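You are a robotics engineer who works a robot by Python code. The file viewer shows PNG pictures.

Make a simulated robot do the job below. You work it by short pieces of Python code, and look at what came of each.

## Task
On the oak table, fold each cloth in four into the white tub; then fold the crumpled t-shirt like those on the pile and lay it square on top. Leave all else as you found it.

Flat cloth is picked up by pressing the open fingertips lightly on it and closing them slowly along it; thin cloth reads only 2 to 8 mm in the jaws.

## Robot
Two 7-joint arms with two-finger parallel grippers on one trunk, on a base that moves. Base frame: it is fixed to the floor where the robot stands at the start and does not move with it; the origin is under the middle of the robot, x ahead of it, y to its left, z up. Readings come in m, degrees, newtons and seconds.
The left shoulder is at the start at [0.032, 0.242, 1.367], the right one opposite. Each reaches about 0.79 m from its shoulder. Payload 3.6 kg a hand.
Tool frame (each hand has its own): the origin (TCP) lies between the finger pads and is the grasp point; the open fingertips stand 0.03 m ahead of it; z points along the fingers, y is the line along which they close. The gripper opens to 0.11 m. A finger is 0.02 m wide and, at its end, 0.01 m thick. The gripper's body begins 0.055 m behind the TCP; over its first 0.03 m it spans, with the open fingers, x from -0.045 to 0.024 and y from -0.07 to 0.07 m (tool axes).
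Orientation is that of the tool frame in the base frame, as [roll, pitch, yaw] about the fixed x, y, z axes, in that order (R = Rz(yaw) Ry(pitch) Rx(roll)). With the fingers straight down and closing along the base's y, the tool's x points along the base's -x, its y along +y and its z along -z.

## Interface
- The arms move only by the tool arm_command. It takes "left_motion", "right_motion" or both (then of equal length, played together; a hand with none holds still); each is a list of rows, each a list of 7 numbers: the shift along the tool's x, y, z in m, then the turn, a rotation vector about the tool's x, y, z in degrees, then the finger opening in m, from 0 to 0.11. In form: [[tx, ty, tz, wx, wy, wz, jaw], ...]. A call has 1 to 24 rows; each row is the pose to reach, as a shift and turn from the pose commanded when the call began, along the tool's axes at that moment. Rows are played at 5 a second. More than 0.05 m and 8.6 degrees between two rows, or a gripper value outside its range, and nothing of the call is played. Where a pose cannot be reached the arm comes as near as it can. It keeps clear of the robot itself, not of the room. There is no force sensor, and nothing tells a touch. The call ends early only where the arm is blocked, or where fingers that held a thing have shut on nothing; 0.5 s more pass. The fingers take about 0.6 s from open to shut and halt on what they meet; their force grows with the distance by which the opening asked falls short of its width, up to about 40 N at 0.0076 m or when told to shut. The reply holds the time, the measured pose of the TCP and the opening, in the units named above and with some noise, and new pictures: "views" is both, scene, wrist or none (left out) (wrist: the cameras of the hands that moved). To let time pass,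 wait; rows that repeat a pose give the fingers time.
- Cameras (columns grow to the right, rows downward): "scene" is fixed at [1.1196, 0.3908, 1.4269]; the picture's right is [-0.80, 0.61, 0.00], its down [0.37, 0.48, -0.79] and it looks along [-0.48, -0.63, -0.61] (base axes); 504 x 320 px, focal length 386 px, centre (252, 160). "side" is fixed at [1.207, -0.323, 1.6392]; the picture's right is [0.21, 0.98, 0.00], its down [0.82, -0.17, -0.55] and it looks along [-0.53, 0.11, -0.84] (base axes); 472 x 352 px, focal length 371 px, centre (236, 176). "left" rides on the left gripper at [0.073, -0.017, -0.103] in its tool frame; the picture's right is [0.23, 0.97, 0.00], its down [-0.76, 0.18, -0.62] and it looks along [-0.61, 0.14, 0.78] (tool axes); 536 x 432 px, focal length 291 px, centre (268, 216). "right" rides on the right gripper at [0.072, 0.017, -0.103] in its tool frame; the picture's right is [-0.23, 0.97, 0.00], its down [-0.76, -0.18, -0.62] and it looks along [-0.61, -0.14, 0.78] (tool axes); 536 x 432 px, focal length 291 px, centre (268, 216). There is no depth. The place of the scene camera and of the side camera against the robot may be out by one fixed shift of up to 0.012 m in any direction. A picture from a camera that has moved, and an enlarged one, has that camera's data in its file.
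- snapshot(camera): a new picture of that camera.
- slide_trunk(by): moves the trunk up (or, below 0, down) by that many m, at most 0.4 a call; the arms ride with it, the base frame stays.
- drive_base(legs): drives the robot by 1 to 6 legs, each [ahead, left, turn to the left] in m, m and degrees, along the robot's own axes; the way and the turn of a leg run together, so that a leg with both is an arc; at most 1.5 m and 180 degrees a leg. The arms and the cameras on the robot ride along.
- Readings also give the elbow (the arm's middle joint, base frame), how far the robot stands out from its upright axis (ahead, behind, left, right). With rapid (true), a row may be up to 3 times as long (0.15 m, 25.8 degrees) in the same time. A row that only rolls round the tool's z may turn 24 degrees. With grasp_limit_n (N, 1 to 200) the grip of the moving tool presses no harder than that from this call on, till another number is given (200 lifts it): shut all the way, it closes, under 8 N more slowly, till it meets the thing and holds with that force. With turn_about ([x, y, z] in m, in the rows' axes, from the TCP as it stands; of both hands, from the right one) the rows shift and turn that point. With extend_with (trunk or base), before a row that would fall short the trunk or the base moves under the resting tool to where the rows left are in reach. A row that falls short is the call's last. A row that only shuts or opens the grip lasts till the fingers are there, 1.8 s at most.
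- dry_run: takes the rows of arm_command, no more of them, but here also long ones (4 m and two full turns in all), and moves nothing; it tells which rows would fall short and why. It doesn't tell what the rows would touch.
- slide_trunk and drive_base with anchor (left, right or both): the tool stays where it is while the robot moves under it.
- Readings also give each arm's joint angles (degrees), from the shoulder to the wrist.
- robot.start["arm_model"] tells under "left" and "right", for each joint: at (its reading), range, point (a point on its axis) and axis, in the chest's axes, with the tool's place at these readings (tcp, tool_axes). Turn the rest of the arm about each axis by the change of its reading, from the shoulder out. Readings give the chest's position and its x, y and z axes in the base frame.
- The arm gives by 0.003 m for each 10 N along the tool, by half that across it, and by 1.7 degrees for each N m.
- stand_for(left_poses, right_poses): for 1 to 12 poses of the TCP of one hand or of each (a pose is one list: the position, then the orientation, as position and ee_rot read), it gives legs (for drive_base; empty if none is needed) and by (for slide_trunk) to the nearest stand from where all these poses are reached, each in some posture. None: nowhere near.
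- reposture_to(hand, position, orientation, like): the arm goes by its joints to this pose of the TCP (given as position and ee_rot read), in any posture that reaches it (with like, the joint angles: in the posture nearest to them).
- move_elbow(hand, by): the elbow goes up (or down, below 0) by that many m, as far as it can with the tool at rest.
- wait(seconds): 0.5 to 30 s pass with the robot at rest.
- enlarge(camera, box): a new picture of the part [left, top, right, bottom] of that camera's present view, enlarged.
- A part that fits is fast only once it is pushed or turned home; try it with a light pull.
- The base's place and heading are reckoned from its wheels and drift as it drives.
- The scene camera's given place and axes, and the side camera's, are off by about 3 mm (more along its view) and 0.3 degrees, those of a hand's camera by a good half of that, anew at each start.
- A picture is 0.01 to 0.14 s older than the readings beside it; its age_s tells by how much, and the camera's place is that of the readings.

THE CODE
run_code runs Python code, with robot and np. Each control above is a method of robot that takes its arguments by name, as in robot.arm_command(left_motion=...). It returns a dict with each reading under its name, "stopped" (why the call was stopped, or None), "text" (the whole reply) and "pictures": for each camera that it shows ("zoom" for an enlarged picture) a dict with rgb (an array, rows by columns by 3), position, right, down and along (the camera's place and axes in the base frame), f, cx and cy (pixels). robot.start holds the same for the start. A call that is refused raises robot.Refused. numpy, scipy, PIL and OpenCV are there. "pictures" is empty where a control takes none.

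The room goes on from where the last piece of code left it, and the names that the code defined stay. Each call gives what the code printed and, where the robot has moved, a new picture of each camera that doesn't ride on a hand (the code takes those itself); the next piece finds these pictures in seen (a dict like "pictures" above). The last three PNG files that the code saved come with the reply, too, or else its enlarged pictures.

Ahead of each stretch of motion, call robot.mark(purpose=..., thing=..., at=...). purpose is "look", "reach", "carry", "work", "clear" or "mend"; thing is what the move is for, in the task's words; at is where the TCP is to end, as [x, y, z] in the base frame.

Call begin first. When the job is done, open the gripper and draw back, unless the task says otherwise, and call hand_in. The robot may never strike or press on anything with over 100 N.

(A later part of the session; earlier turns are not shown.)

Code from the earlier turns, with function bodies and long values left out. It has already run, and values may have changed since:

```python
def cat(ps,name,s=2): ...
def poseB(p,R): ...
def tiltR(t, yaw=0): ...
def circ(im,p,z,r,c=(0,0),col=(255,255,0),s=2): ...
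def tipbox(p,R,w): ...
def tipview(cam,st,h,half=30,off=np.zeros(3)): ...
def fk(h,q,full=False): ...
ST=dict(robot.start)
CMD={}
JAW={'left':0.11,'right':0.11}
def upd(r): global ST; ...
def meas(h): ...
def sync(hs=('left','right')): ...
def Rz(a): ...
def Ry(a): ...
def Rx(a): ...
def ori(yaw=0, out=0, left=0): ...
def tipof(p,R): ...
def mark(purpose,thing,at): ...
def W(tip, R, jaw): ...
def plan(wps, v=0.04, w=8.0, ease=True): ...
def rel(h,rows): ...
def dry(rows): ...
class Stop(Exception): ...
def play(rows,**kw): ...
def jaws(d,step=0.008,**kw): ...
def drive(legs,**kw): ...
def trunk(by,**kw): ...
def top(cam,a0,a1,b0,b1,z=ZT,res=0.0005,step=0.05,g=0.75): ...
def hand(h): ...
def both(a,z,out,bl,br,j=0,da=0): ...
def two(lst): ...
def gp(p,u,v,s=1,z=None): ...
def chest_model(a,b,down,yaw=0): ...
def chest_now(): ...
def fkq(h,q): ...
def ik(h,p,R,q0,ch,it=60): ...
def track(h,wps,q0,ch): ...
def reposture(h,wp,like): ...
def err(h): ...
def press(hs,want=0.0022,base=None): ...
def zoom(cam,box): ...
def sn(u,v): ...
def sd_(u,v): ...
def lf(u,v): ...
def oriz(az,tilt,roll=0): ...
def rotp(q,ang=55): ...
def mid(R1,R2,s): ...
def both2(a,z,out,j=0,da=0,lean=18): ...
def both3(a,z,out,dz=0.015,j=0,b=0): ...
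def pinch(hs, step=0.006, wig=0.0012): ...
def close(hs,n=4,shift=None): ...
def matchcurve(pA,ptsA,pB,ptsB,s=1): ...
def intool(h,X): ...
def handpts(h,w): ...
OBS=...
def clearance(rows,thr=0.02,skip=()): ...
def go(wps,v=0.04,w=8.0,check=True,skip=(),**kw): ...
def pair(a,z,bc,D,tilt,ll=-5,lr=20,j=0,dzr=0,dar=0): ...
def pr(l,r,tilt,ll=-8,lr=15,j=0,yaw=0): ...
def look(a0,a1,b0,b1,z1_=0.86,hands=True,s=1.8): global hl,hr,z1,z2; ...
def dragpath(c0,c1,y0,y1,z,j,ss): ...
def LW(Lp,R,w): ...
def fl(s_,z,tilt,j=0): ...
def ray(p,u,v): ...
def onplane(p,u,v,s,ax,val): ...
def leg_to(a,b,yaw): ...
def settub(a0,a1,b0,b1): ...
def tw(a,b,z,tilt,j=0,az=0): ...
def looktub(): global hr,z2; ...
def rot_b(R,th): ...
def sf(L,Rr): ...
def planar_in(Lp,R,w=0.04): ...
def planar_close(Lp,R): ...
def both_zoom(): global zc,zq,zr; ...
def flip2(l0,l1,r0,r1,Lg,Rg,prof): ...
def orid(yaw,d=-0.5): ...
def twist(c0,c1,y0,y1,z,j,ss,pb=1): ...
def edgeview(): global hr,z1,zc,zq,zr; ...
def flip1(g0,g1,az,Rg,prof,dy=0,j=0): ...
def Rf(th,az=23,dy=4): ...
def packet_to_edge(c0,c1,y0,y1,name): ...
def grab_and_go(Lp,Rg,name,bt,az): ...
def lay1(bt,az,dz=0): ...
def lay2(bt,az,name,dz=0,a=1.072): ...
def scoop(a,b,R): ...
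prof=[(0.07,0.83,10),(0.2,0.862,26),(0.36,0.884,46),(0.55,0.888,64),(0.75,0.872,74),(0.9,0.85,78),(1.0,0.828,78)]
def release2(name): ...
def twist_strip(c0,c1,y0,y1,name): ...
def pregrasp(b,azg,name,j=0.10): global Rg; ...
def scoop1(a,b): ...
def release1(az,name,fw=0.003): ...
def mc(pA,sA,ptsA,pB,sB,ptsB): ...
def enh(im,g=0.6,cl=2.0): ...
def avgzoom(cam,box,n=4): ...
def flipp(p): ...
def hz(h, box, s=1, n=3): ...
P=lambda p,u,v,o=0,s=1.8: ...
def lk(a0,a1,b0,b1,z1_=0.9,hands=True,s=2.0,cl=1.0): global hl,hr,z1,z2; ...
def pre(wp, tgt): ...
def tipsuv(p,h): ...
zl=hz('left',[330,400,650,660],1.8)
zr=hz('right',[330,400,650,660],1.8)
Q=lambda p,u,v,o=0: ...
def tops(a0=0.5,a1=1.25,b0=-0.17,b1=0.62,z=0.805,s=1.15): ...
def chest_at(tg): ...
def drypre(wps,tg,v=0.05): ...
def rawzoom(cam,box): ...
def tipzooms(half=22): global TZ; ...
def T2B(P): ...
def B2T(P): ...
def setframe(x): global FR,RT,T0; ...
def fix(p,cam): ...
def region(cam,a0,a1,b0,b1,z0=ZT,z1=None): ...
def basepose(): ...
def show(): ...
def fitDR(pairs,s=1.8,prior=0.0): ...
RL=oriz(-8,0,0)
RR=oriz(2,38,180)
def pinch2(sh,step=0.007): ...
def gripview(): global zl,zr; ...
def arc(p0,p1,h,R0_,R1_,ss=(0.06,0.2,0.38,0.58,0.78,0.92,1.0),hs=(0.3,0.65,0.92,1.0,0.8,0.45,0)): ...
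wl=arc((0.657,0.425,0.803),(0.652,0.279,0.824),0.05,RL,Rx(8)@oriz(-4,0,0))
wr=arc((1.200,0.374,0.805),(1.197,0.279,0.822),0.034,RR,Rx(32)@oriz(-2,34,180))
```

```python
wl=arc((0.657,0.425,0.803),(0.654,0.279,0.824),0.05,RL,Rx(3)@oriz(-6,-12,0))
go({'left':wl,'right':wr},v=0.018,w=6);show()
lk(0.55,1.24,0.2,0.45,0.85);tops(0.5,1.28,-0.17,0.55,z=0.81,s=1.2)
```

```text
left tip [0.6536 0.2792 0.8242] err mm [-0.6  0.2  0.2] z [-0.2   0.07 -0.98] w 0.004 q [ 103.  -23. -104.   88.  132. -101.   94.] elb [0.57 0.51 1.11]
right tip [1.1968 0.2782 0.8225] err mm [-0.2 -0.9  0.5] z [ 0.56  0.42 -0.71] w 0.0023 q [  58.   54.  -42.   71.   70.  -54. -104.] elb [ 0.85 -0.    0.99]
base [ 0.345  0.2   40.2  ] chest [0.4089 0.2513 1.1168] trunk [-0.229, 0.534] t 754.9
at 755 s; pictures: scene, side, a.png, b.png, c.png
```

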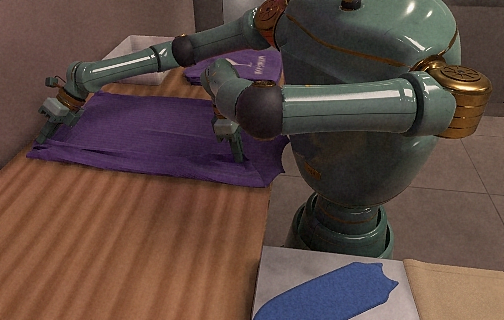

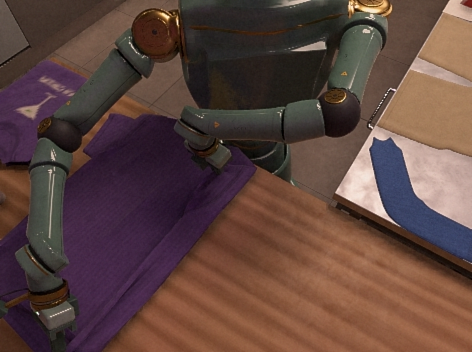

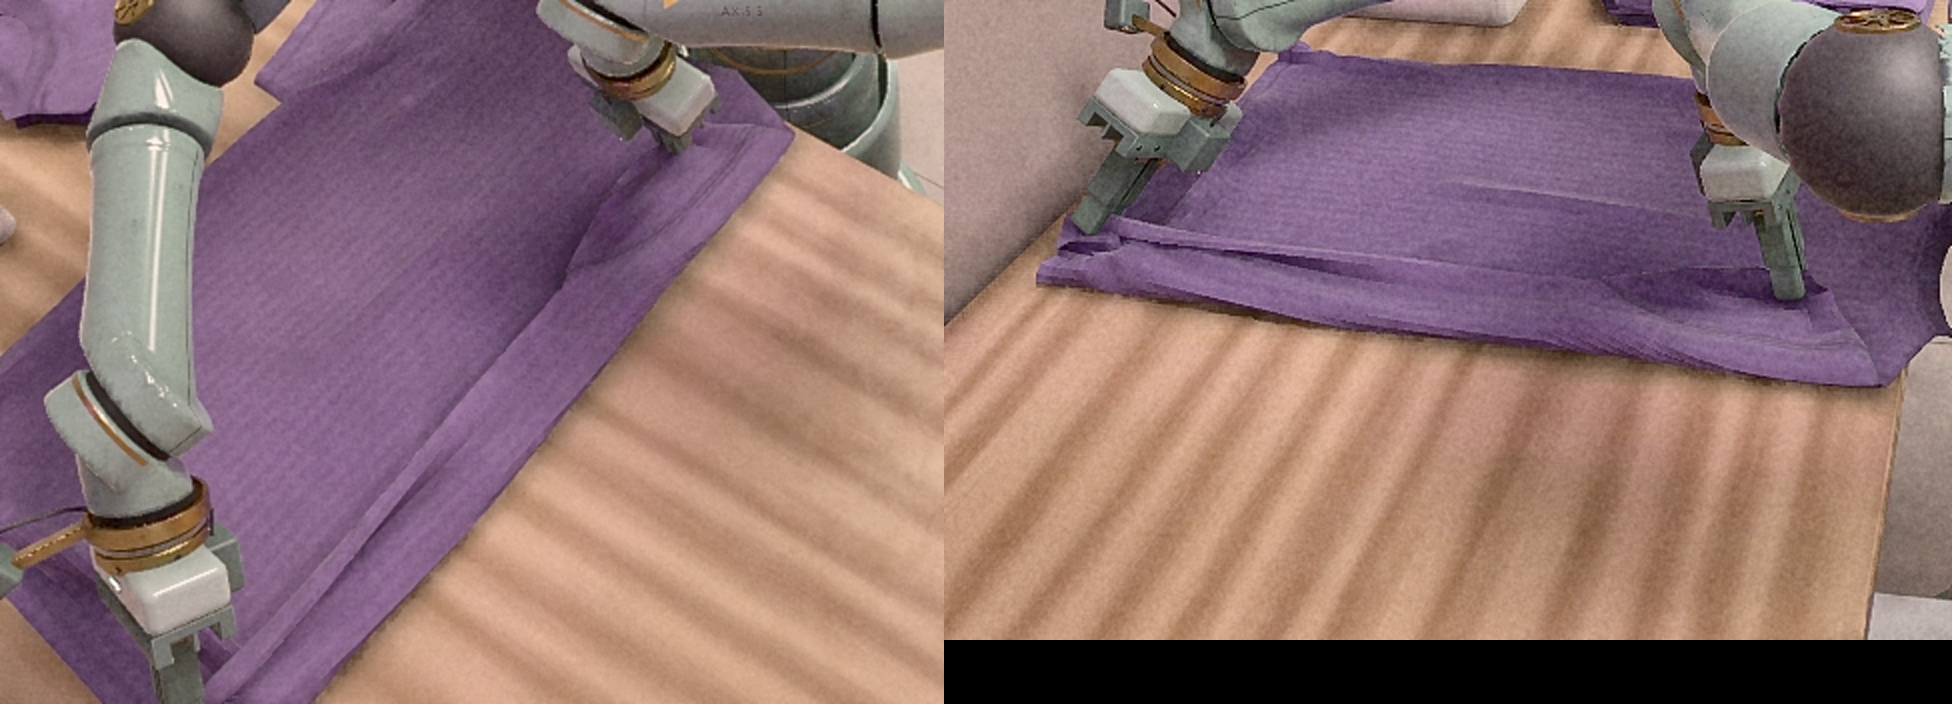

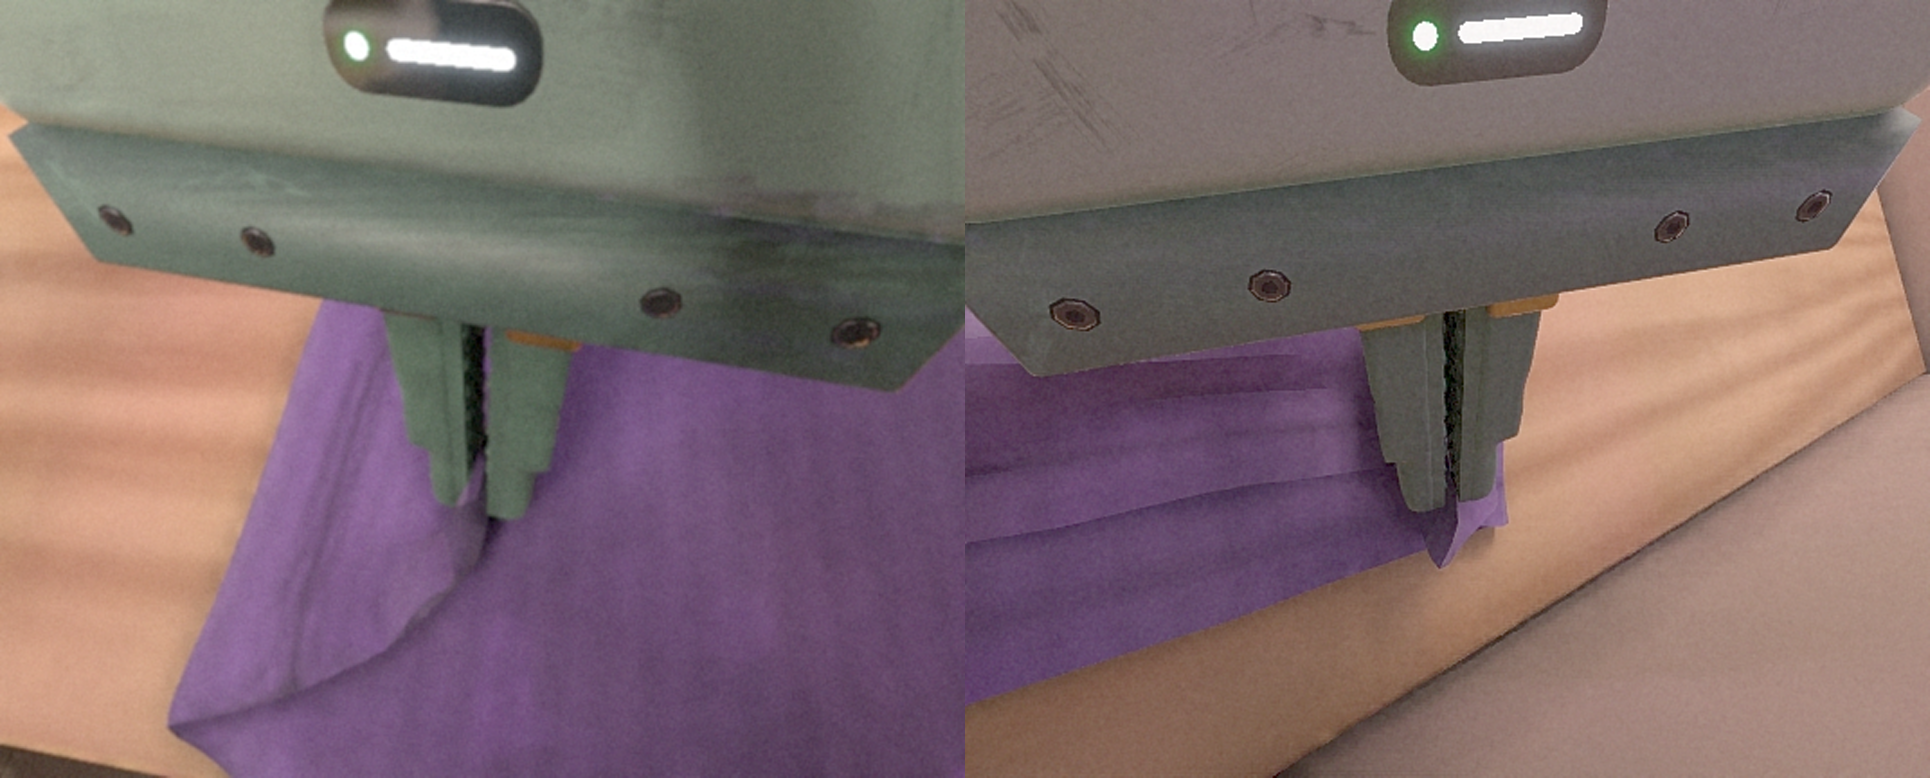

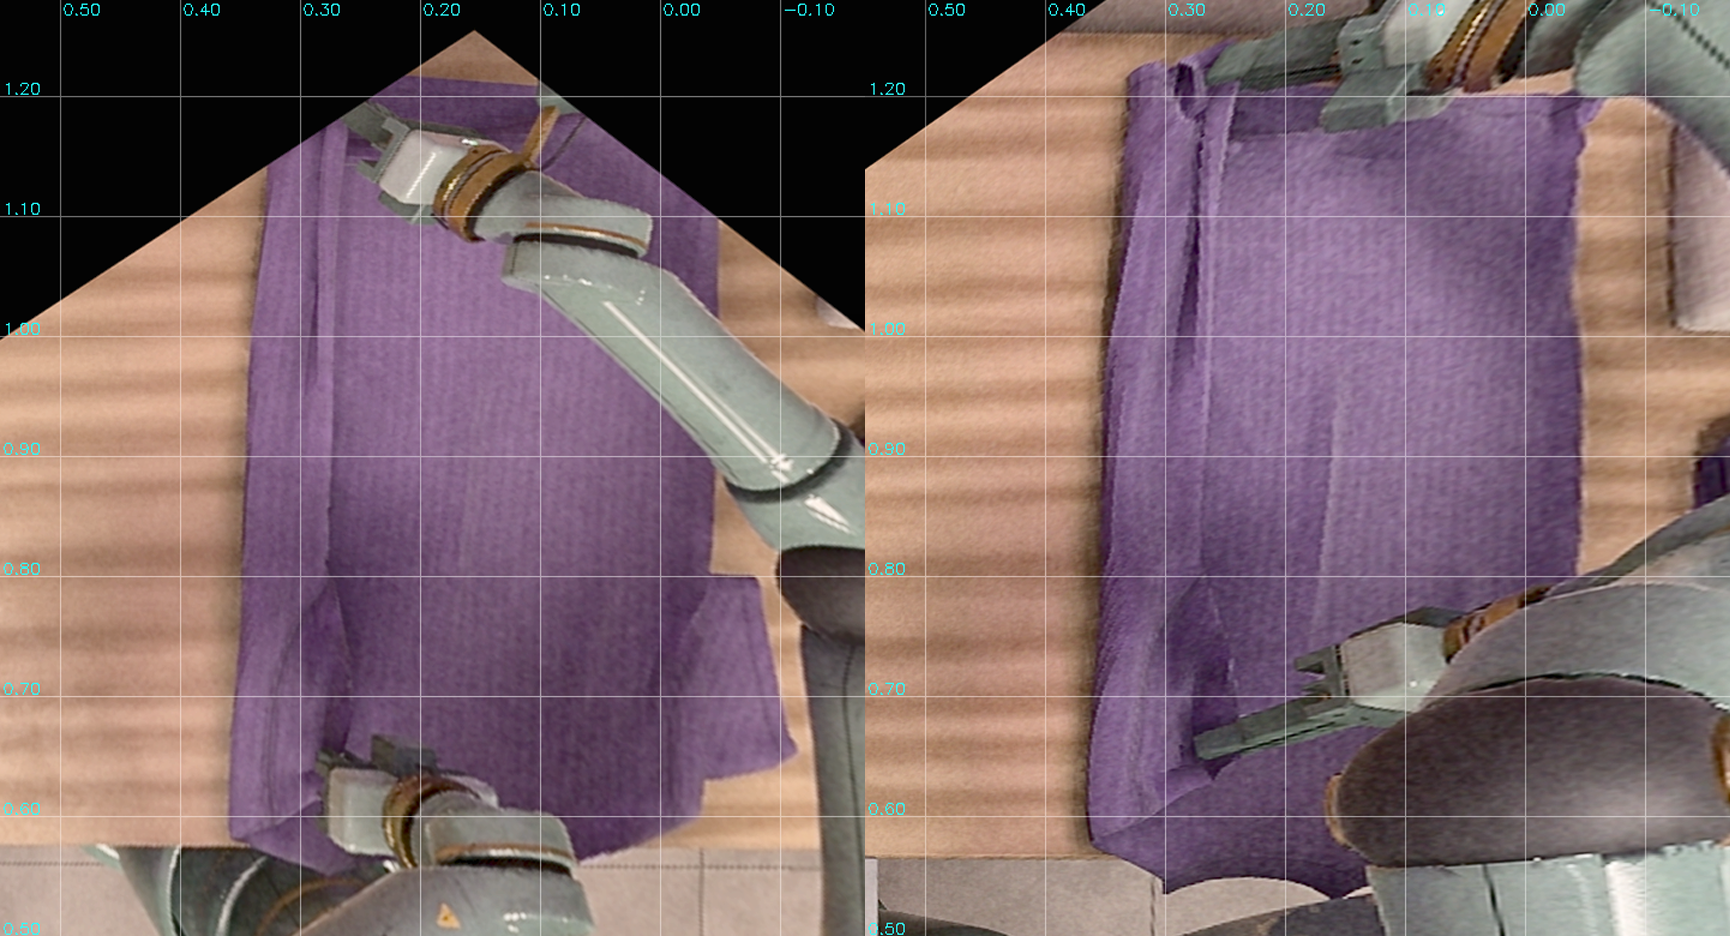

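```python
RL2=CMD['left'][1];RR2=CMD['right'][1]
wl=[W((0.656,0.262,0.822),RL2,0),W((0.656,0.259,0.820),RL2,0.018),W((0.657,0.252,0.826),RL2,0.04),W((0.668,0.255,0.875),RL2,0.045)]
wr=[W((1.197,0.263,0.820),RR2,0),W((1.197,0.260,0.821),RR2,0.016),W((1.194,0.252,0.829),RR2,0.034),W((1.175,0.235,0.875),RR2,0.04)]
go({'left':wl[:1],'right':wr[:1]},v=0.01)
mark('clear','t-shirt: left side',(0.67,0.255,0.905))
go({'left':wl[1:],'right':wr[1:]},v=[0.004,0.006,0.02]);show()
lk(0.55,1.24,0.2,0.45,0.85);tops(0.5,1.28,-0.17,0.55,z=0.81,s=1.2)
```

```text
left hand would fall short: row 1, 2, 3, 4, 5, 6 (row 1: joint 2 at its end (1 is at the shoulder); short by 0.003 m and 0.0 degrees; no clear posture reaches the last pose from here; it does with the base -0.071 m ahead and -0.071 to the left; it does with the tool turned by [-10.0, 11.0, 3.0] degrees about the base axes; with extend_with the robot looks for a place from which the rows are in reach)
Traceback (most recent call last):
  File "code253", line 7, in <module>
    go({'left':wl[1:],'right':wr[1:]},v=[0.004,0.006,0.02]);show()
    ~~^^^^^^^^^^^^^^^^^^^^^^^^^^^^^^^^^^^^^^^^^^^^^^^^^^^^^
  File "code89", line 38, in go
    if 'every row is in reach' not in t: print(t);raise Stop('dry run')
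                                                  ^^^^^^^^^^^^^^^^^^^^^
Stop: dry run
at 756 s; pictures: scene, side
```

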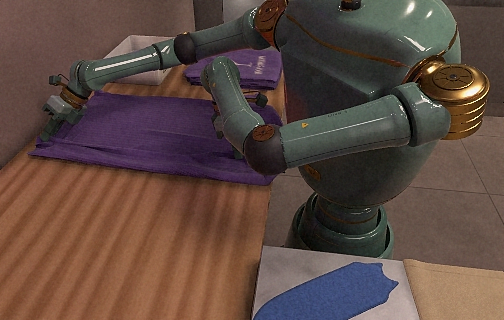

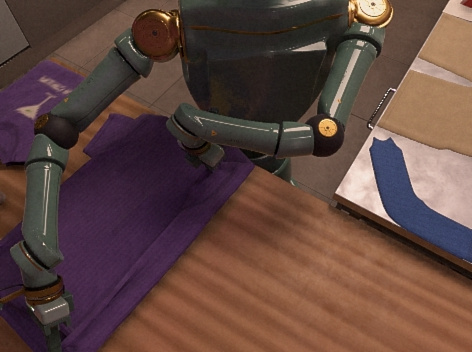

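```python
wl=[W((0.656,0.261,0.822),Rx(-2)@RL2,0.018),W((0.657,0.257,0.829),Rx(-5)@RL2,0.04),W((0.668,0.265,0.878),Rx(-8)@RL2,0.045)]
go({'left':wl,'right':wr[1:]},v=[0.004,0.008,0.02]);show()
lk(0.55,1.24,0.2,0.45,0.85);tops(0.5,1.28,-0.17,0.55,z=0.81,s=1.2)
```

```text
left tip [0.668  0.2647 0.8777] err mm [-0.  -0.3 -0.3] z [-0.2  -0.06 -0.98] w 0.0459 q [  88.  -20.  -82.   87.  134. -130.  107.] elb [0.56 0.52 1.04]
right tip [1.1743 0.2346 0.8754] err mm [-0.6 -0.5  0.4] z [ 0.56  0.42 -0.71] w 0.0406 q [ 56.  66. -40.  85.  76. -59. -98.] elb [ 0.85 -0.06  1.02]
base [ 0.345  0.2   40.2  ] chest [0.4089 0.2511 1.1164] trunk [-0.229, 0.534] t 758.2
at 758 s; pictures: scene, side, a.png, b.png, c.png
```

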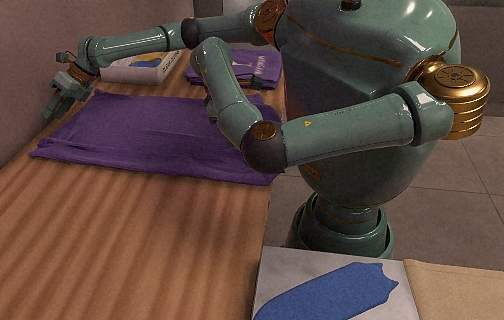

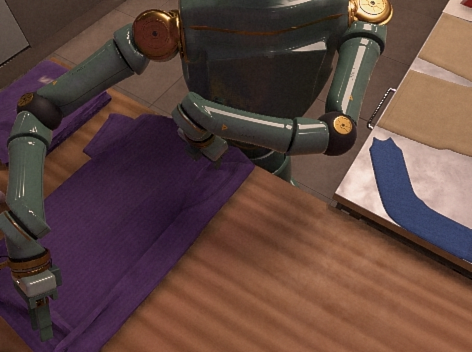

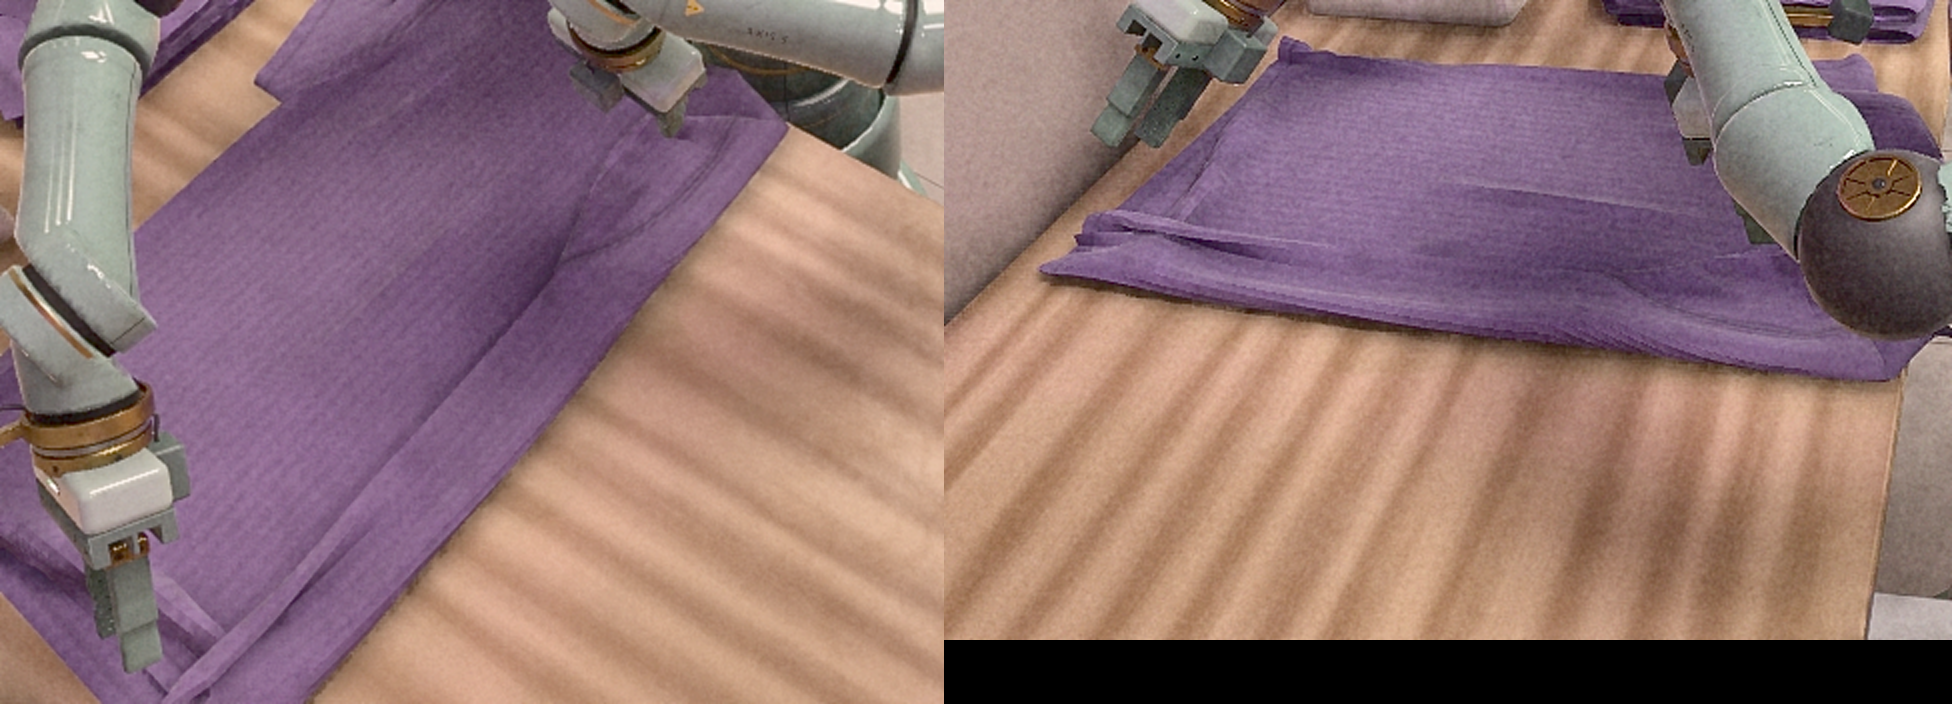

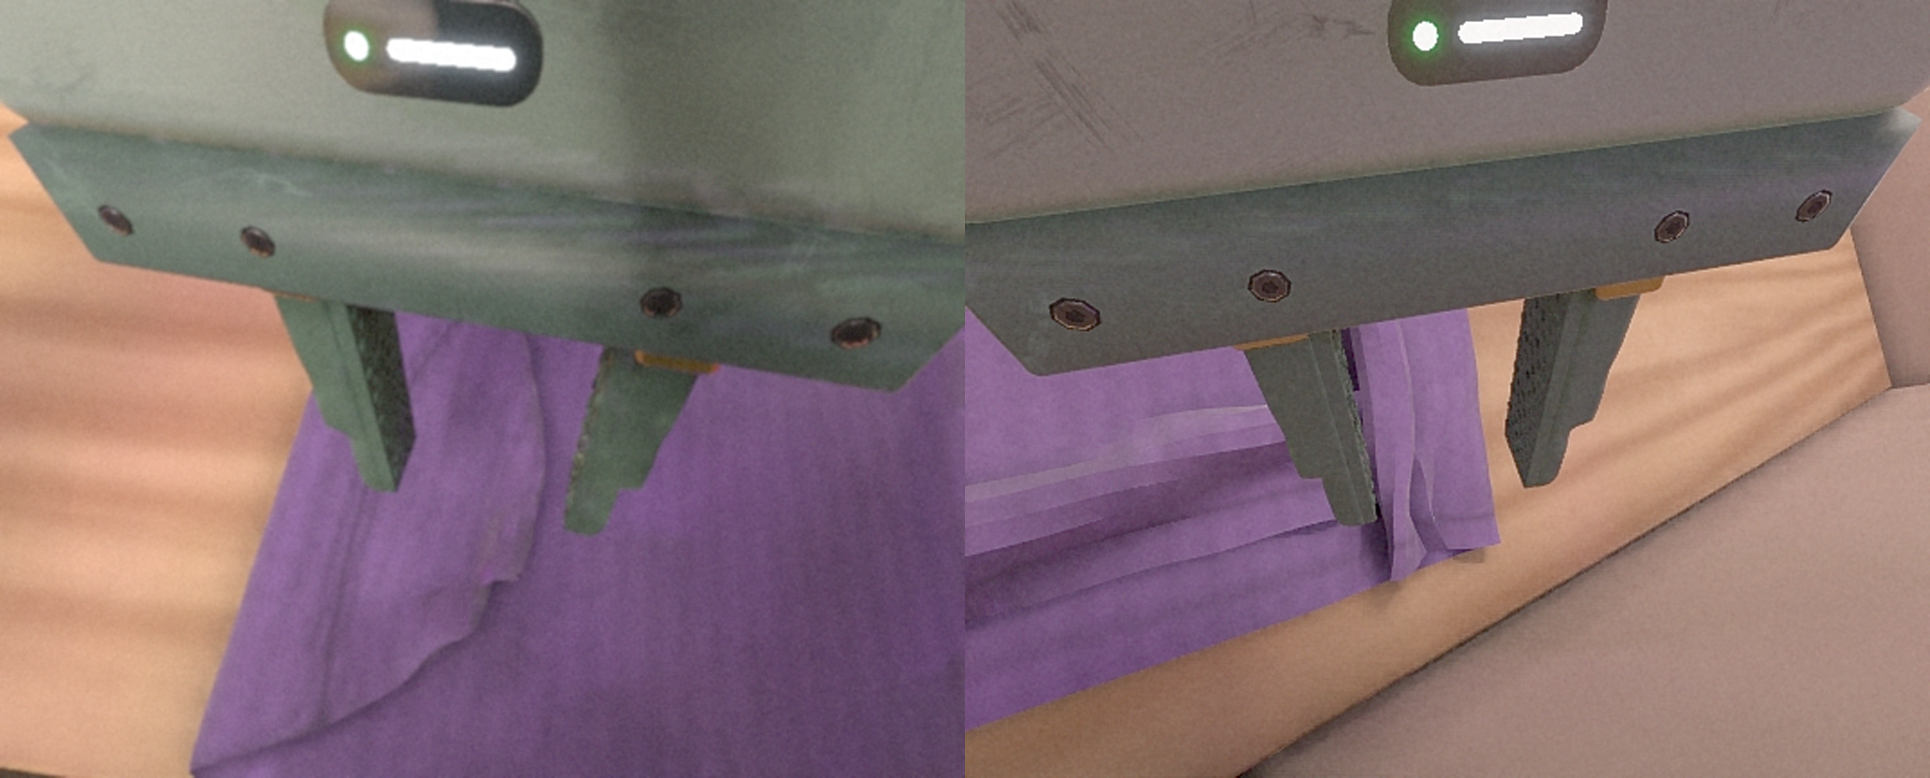

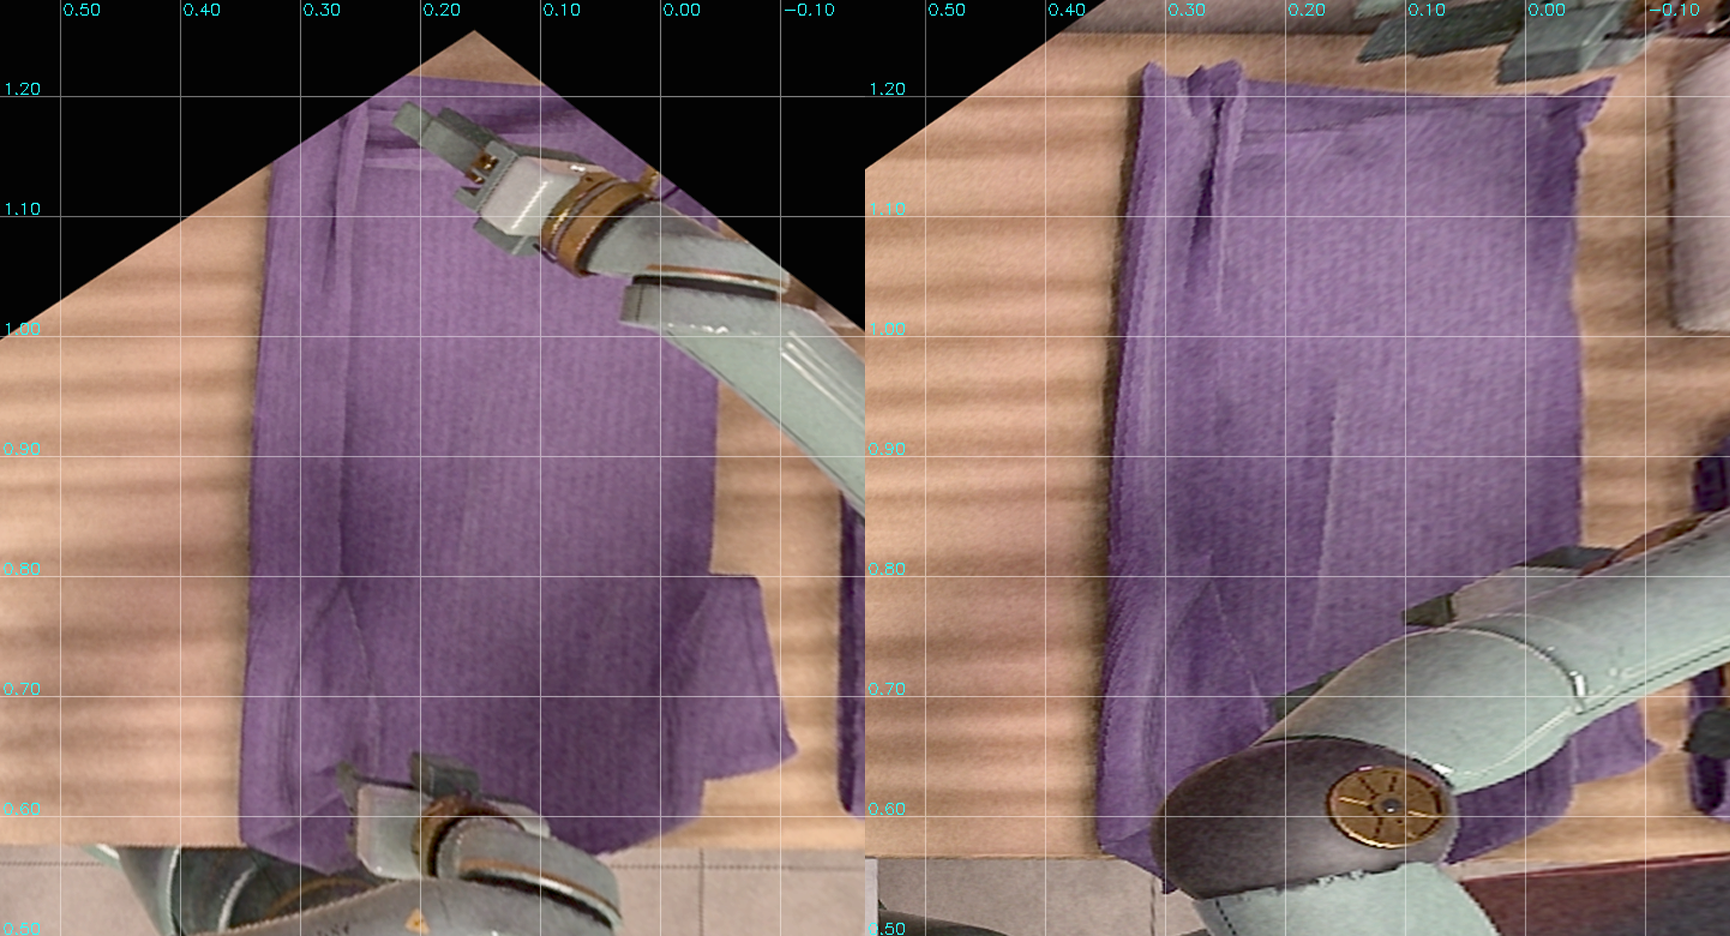

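```python
RL=oriz(10,-8,0);RR=oriz(2,34,180)
def rightfold(RL,RR):
    wl=arc((0.668,-0.085,0.803),(0.655,0.26,0.824),0.115,RL,Rx(-25)@oriz(-10,0,0))
    wr=arc((1.185,-0.022,0.805),(1.183,0.122,0.822),0.05,RR,Rx(8)@oriz(8,42,180))
    return wl,wr
for tg in [(0.345,-0.19,40),(0.35,-0.18,43),(0.35,-0.21,45),(0.35,-0.16,38)]:
    wl,wr=rightfold(RL,RR)
    wl=[W((0.67,-0.08,0.88),RL,0.04),W((0.668,-0.092,0.80),RL,0.04)]+wl;wr=[W((1.15,-0.035,0.88),RR,0.04),W((1.185,-0.035,0.805),RR,0.04)]+wr
    print(tg,drypre({'left':wl,'right':wr},tg))
```

```text
(0.345, -0.19, 40) right hand would fall short: row 17, 18, 19 (row 17: the arm is stretched; short by 0.01 m and 1.0 degrees; the last pose is in reach with the trunk moved by -0.15 m; with extend_with the robot looks for a place from which the rows are in reach)
(0.35, -0.18, 43) every row is in reach
(0.35, -0.21, 45) every row is in reach
(0.35, -0.16, 38) every row is in reach
at 758 s; pictures: scene, side
```

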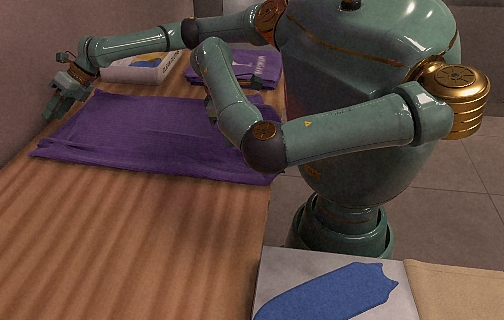

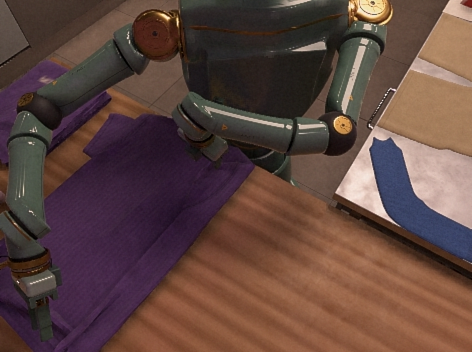

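```python
import inspect
print(prof)
tops(0.5,1.25,-0.45,0.45,s=1.0)
lk(0.5,1.25,-0.2,0.4)
```

```text
[(0.07, 0.83, 10), (0.2, 0.862, 26), (0.36, 0.884, 46), (0.55, 0.888, 64), (0.75, 0.872, 74), (0.9, 0.85, 78), (1.0, 0.828, 78)]
at 758 s; pictures: c.png, a.png, b.png
```

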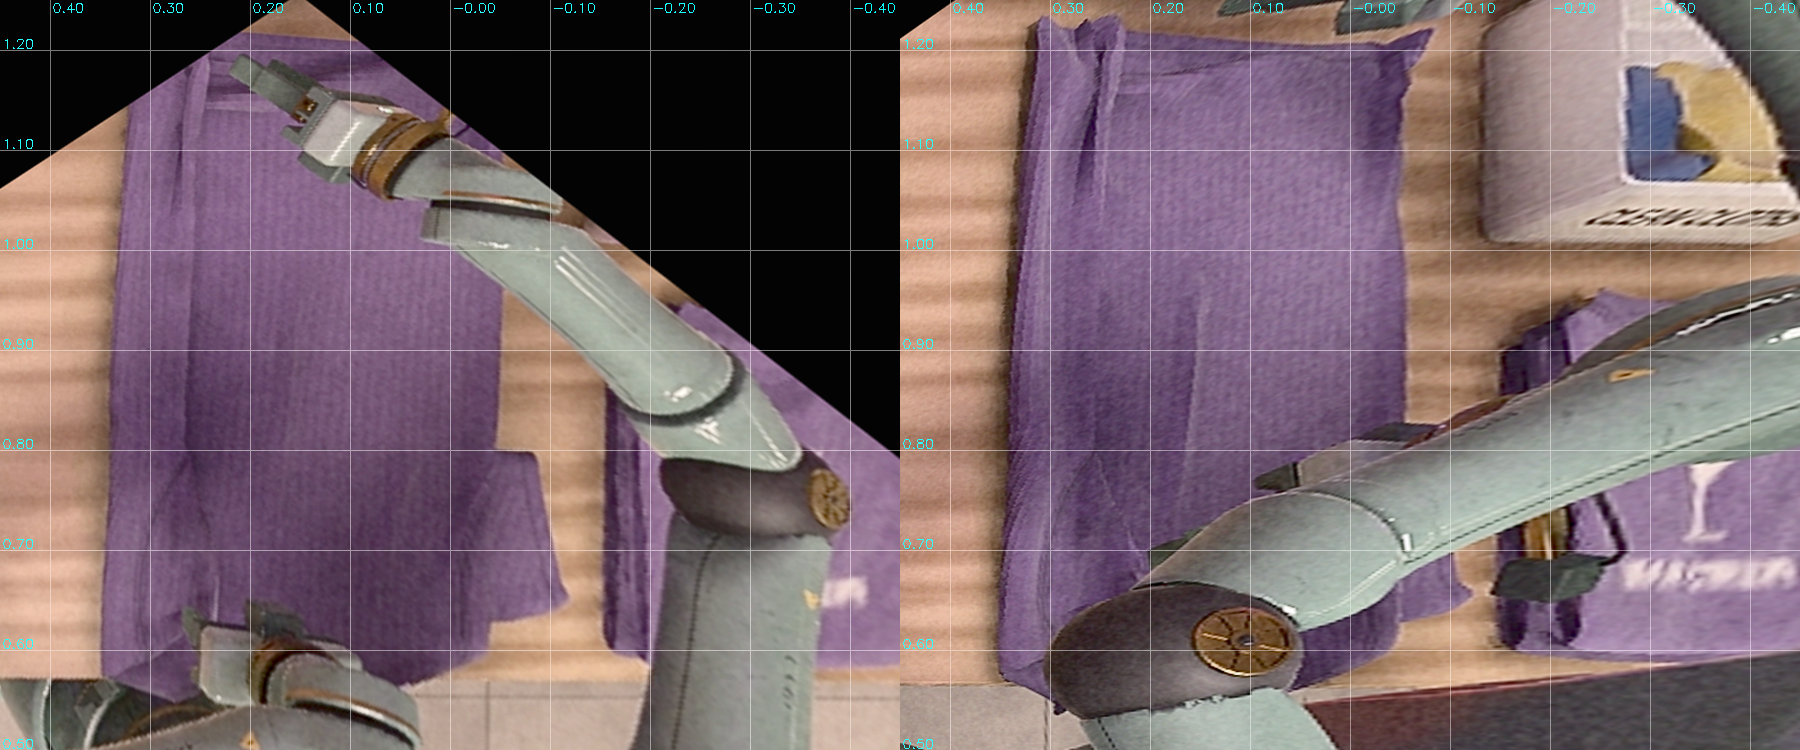

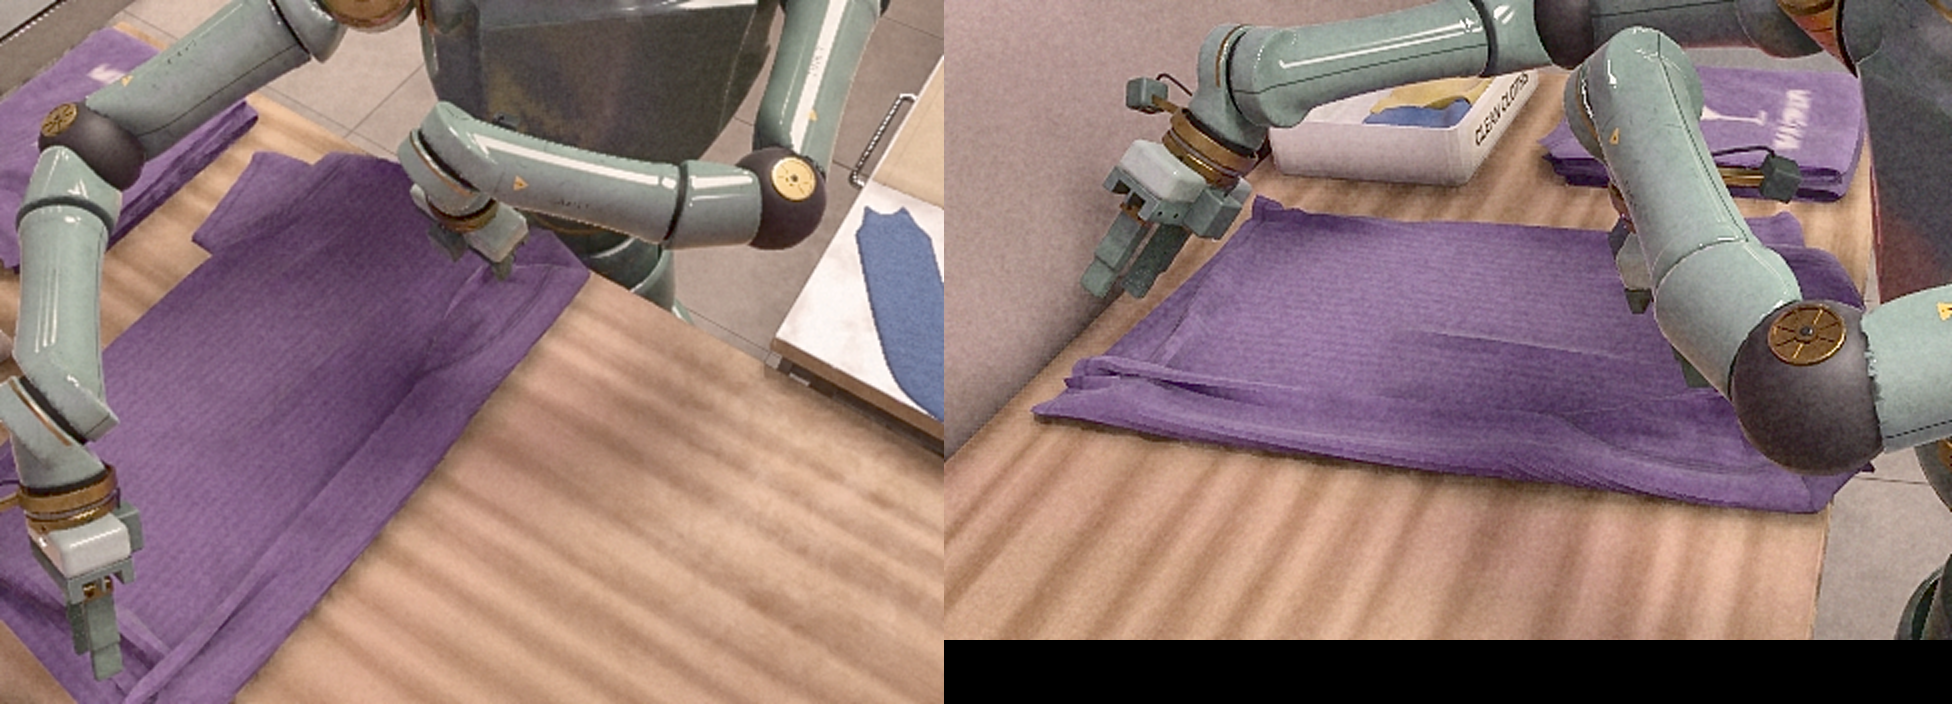

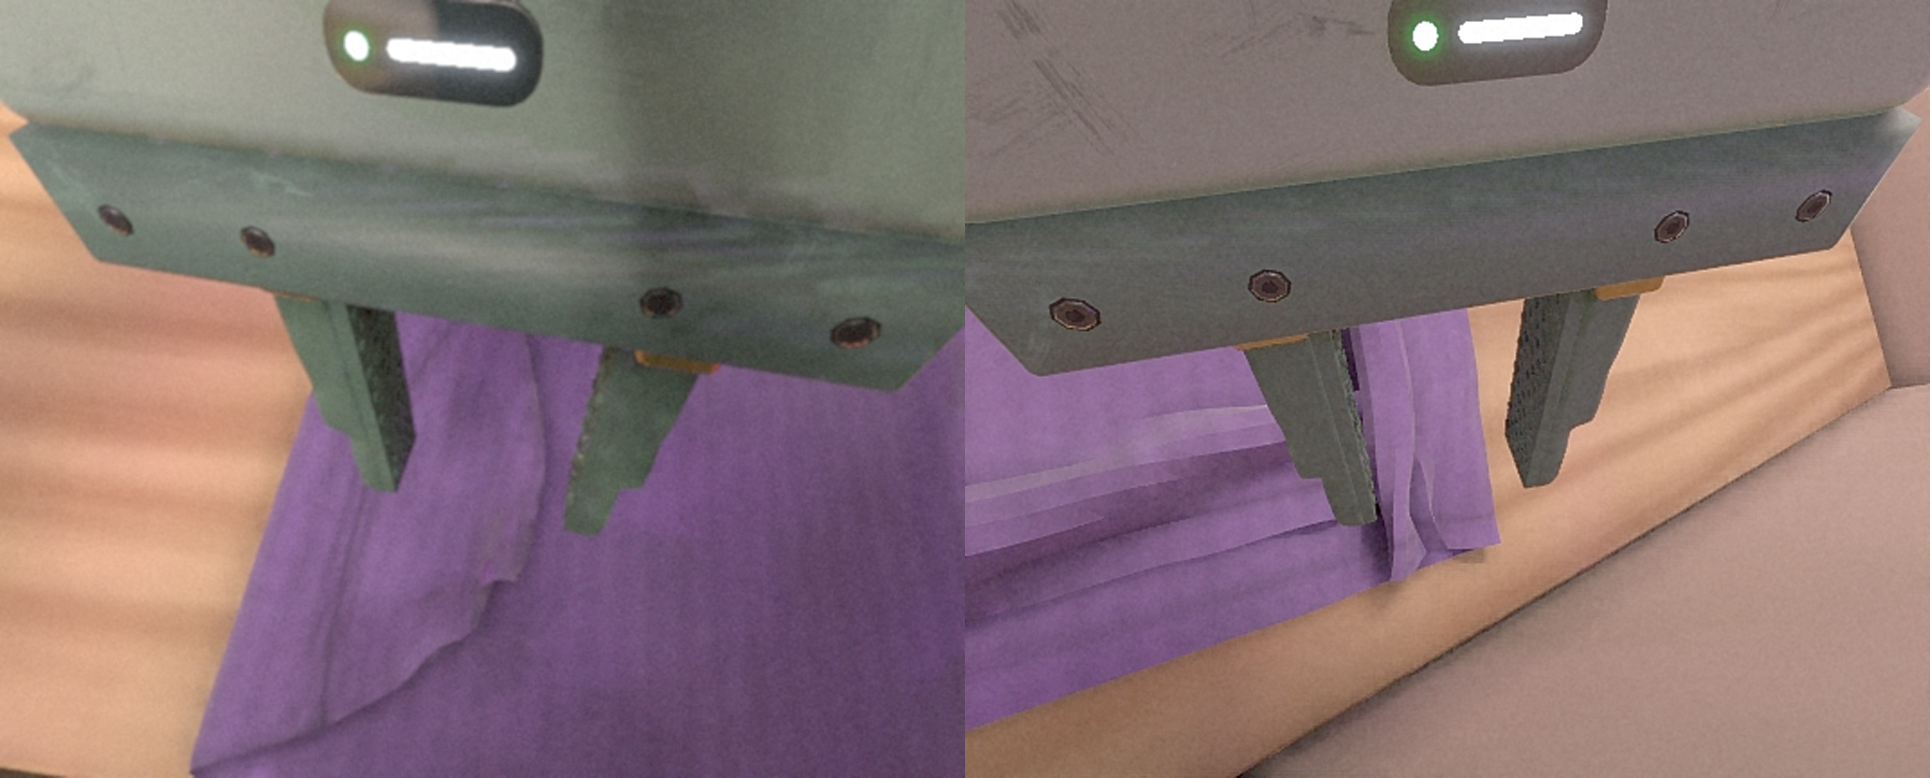

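```python
show()
print(OBS)
tg=(0.35,-0.18,43)
RL=oriz(10,-8,0);RR=oriz(2,34,180)
hov={'left':[W((0.67,-0.075,0.875),RL,0.04)],'right':[W((1.165,-0.02,0.885),RR,0.04)]}
print({h:np.round(tipof(*pre(hov[h][0],tg)[:2]),3) for h in hov})
print(drypre(hov,tg))
print(leg_to(*tg))
print(ST['how far the robot stands out'] if 'how far the robot stands out' in ST else [k for k in ST])
```

```text
left tip [0.668  0.2647 0.8777] err mm [-0.  -0.3 -0.3] z [-0.2  -0.06 -0.98] w 0.0459 q [  88.  -20.  -82.   87.  134. -130.  107.] elb [0.56 0.52 1.04]
right tip [1.1743 0.2346 0.8754] err mm [-0.6 -0.5  0.4] z [ 0.56  0.42 -0.71] w 0.0406 q [ 56.  66. -40.  85.  76. -59. -98.] elb [ 0.85 -0.06  1.02]
base [ 0.345  0.2   40.2  ] chest [0.4089 0.2511 1.1164] trunk [-0.229, 0.534] t 758.2
{'table': ((0.562, -0.46, 0.76), (1.262, 1.3, 0.8)), 'pile': ((0.585, -0.45, 0.8), (0.945, -0.16, 0.834)), 'wall': ((1.265, -2, 0), (1.5, 2, 3)), 'tubN': ((1.012, -0.428, 0.8), (1.024, -0.142, 0.87)), 'tubF': ((1.22, -0.428, 0.8), (1.232, -0.142, 0.87)), 'tubL': ((1.016, -0.15, 0.8), (1.228, -0.13799999999999998, 0.87)), 'tubR': ((1.016, -0.432, 0.8), (1.228, -0.42, 0.87)), 'steel': ((-0.5, 0.55, 0.7), (0.56, 1.3, 0.86))}
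{'left': array([0.67 , 0.289, 0.875]), 'right': array([1.167, 0.32 , 0.885])}
every row is in reach
[-0.24905912614786005, -0.2873366819274398, 2.799999999999997]
['stopped', 'text', 'time', 'left_position', 'left_ee_rot', 'left_width', 'left_joint angles', 'left_elbow', 'right_position', 'right_ee_rot', 'right_width', 'right_joint angles', 'right_elbow', 'trunk travel left (down, up)', 'robot x, y, heading', 'stands out', 'chest position', 'chest axes', 'pictures', 'arm_model', "left joints allow a turn about the tool's z of", "right joints allow a turn about the tool's z of"]
at 758 s; pictures: scene, side
```

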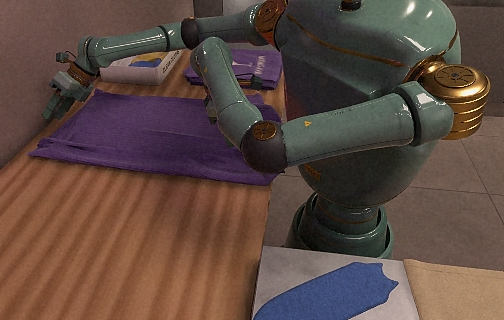

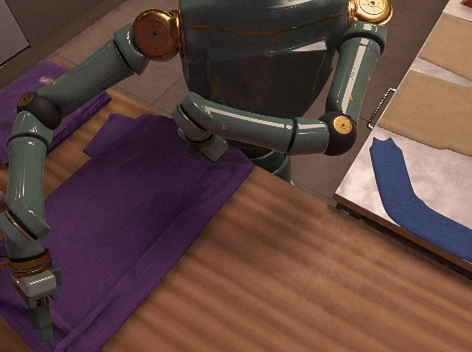

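```python
mark('reach','t-shirt',(0.668,-0.09,0.83))
go({h:[pre(w,tg) for w in hov[h]] for h in hov},v=0.04,w=8.4)
drive([leg_to(*tg)]);JAW['left']=0.04;JAW['right']=0.04
show()
lk(0.5,1.25,-0.2,0.4)
tops(0.5,1.25,-0.3,0.45,s=1.15)
```

```text
left tip [ 0.6726 -0.0791  0.8755] err mm [0. 0. 0.] z [-0.13 -0.02 -0.99] w 0.0399 q [  92.  -16.  -85.   92.  131. -125.  119.] elb [0.55 0.17 1.06]
right tip [ 1.1673 -0.0212  0.8857] err mm [0. 0. 0.] z [ 0.56  0.02 -0.83] w 0.0406 q [  78.   41.  -53.   70.   68. -101.  -89.] elb [ 0.89 -0.27  1.02]
base [ 0.357 -0.186 43.3  ] chest [ 0.4136 -0.1311  1.1165] trunk [-0.23, 0.533] t 767.5
at 767 s; pictures: scene, side, a.png, b.png, c.png
```

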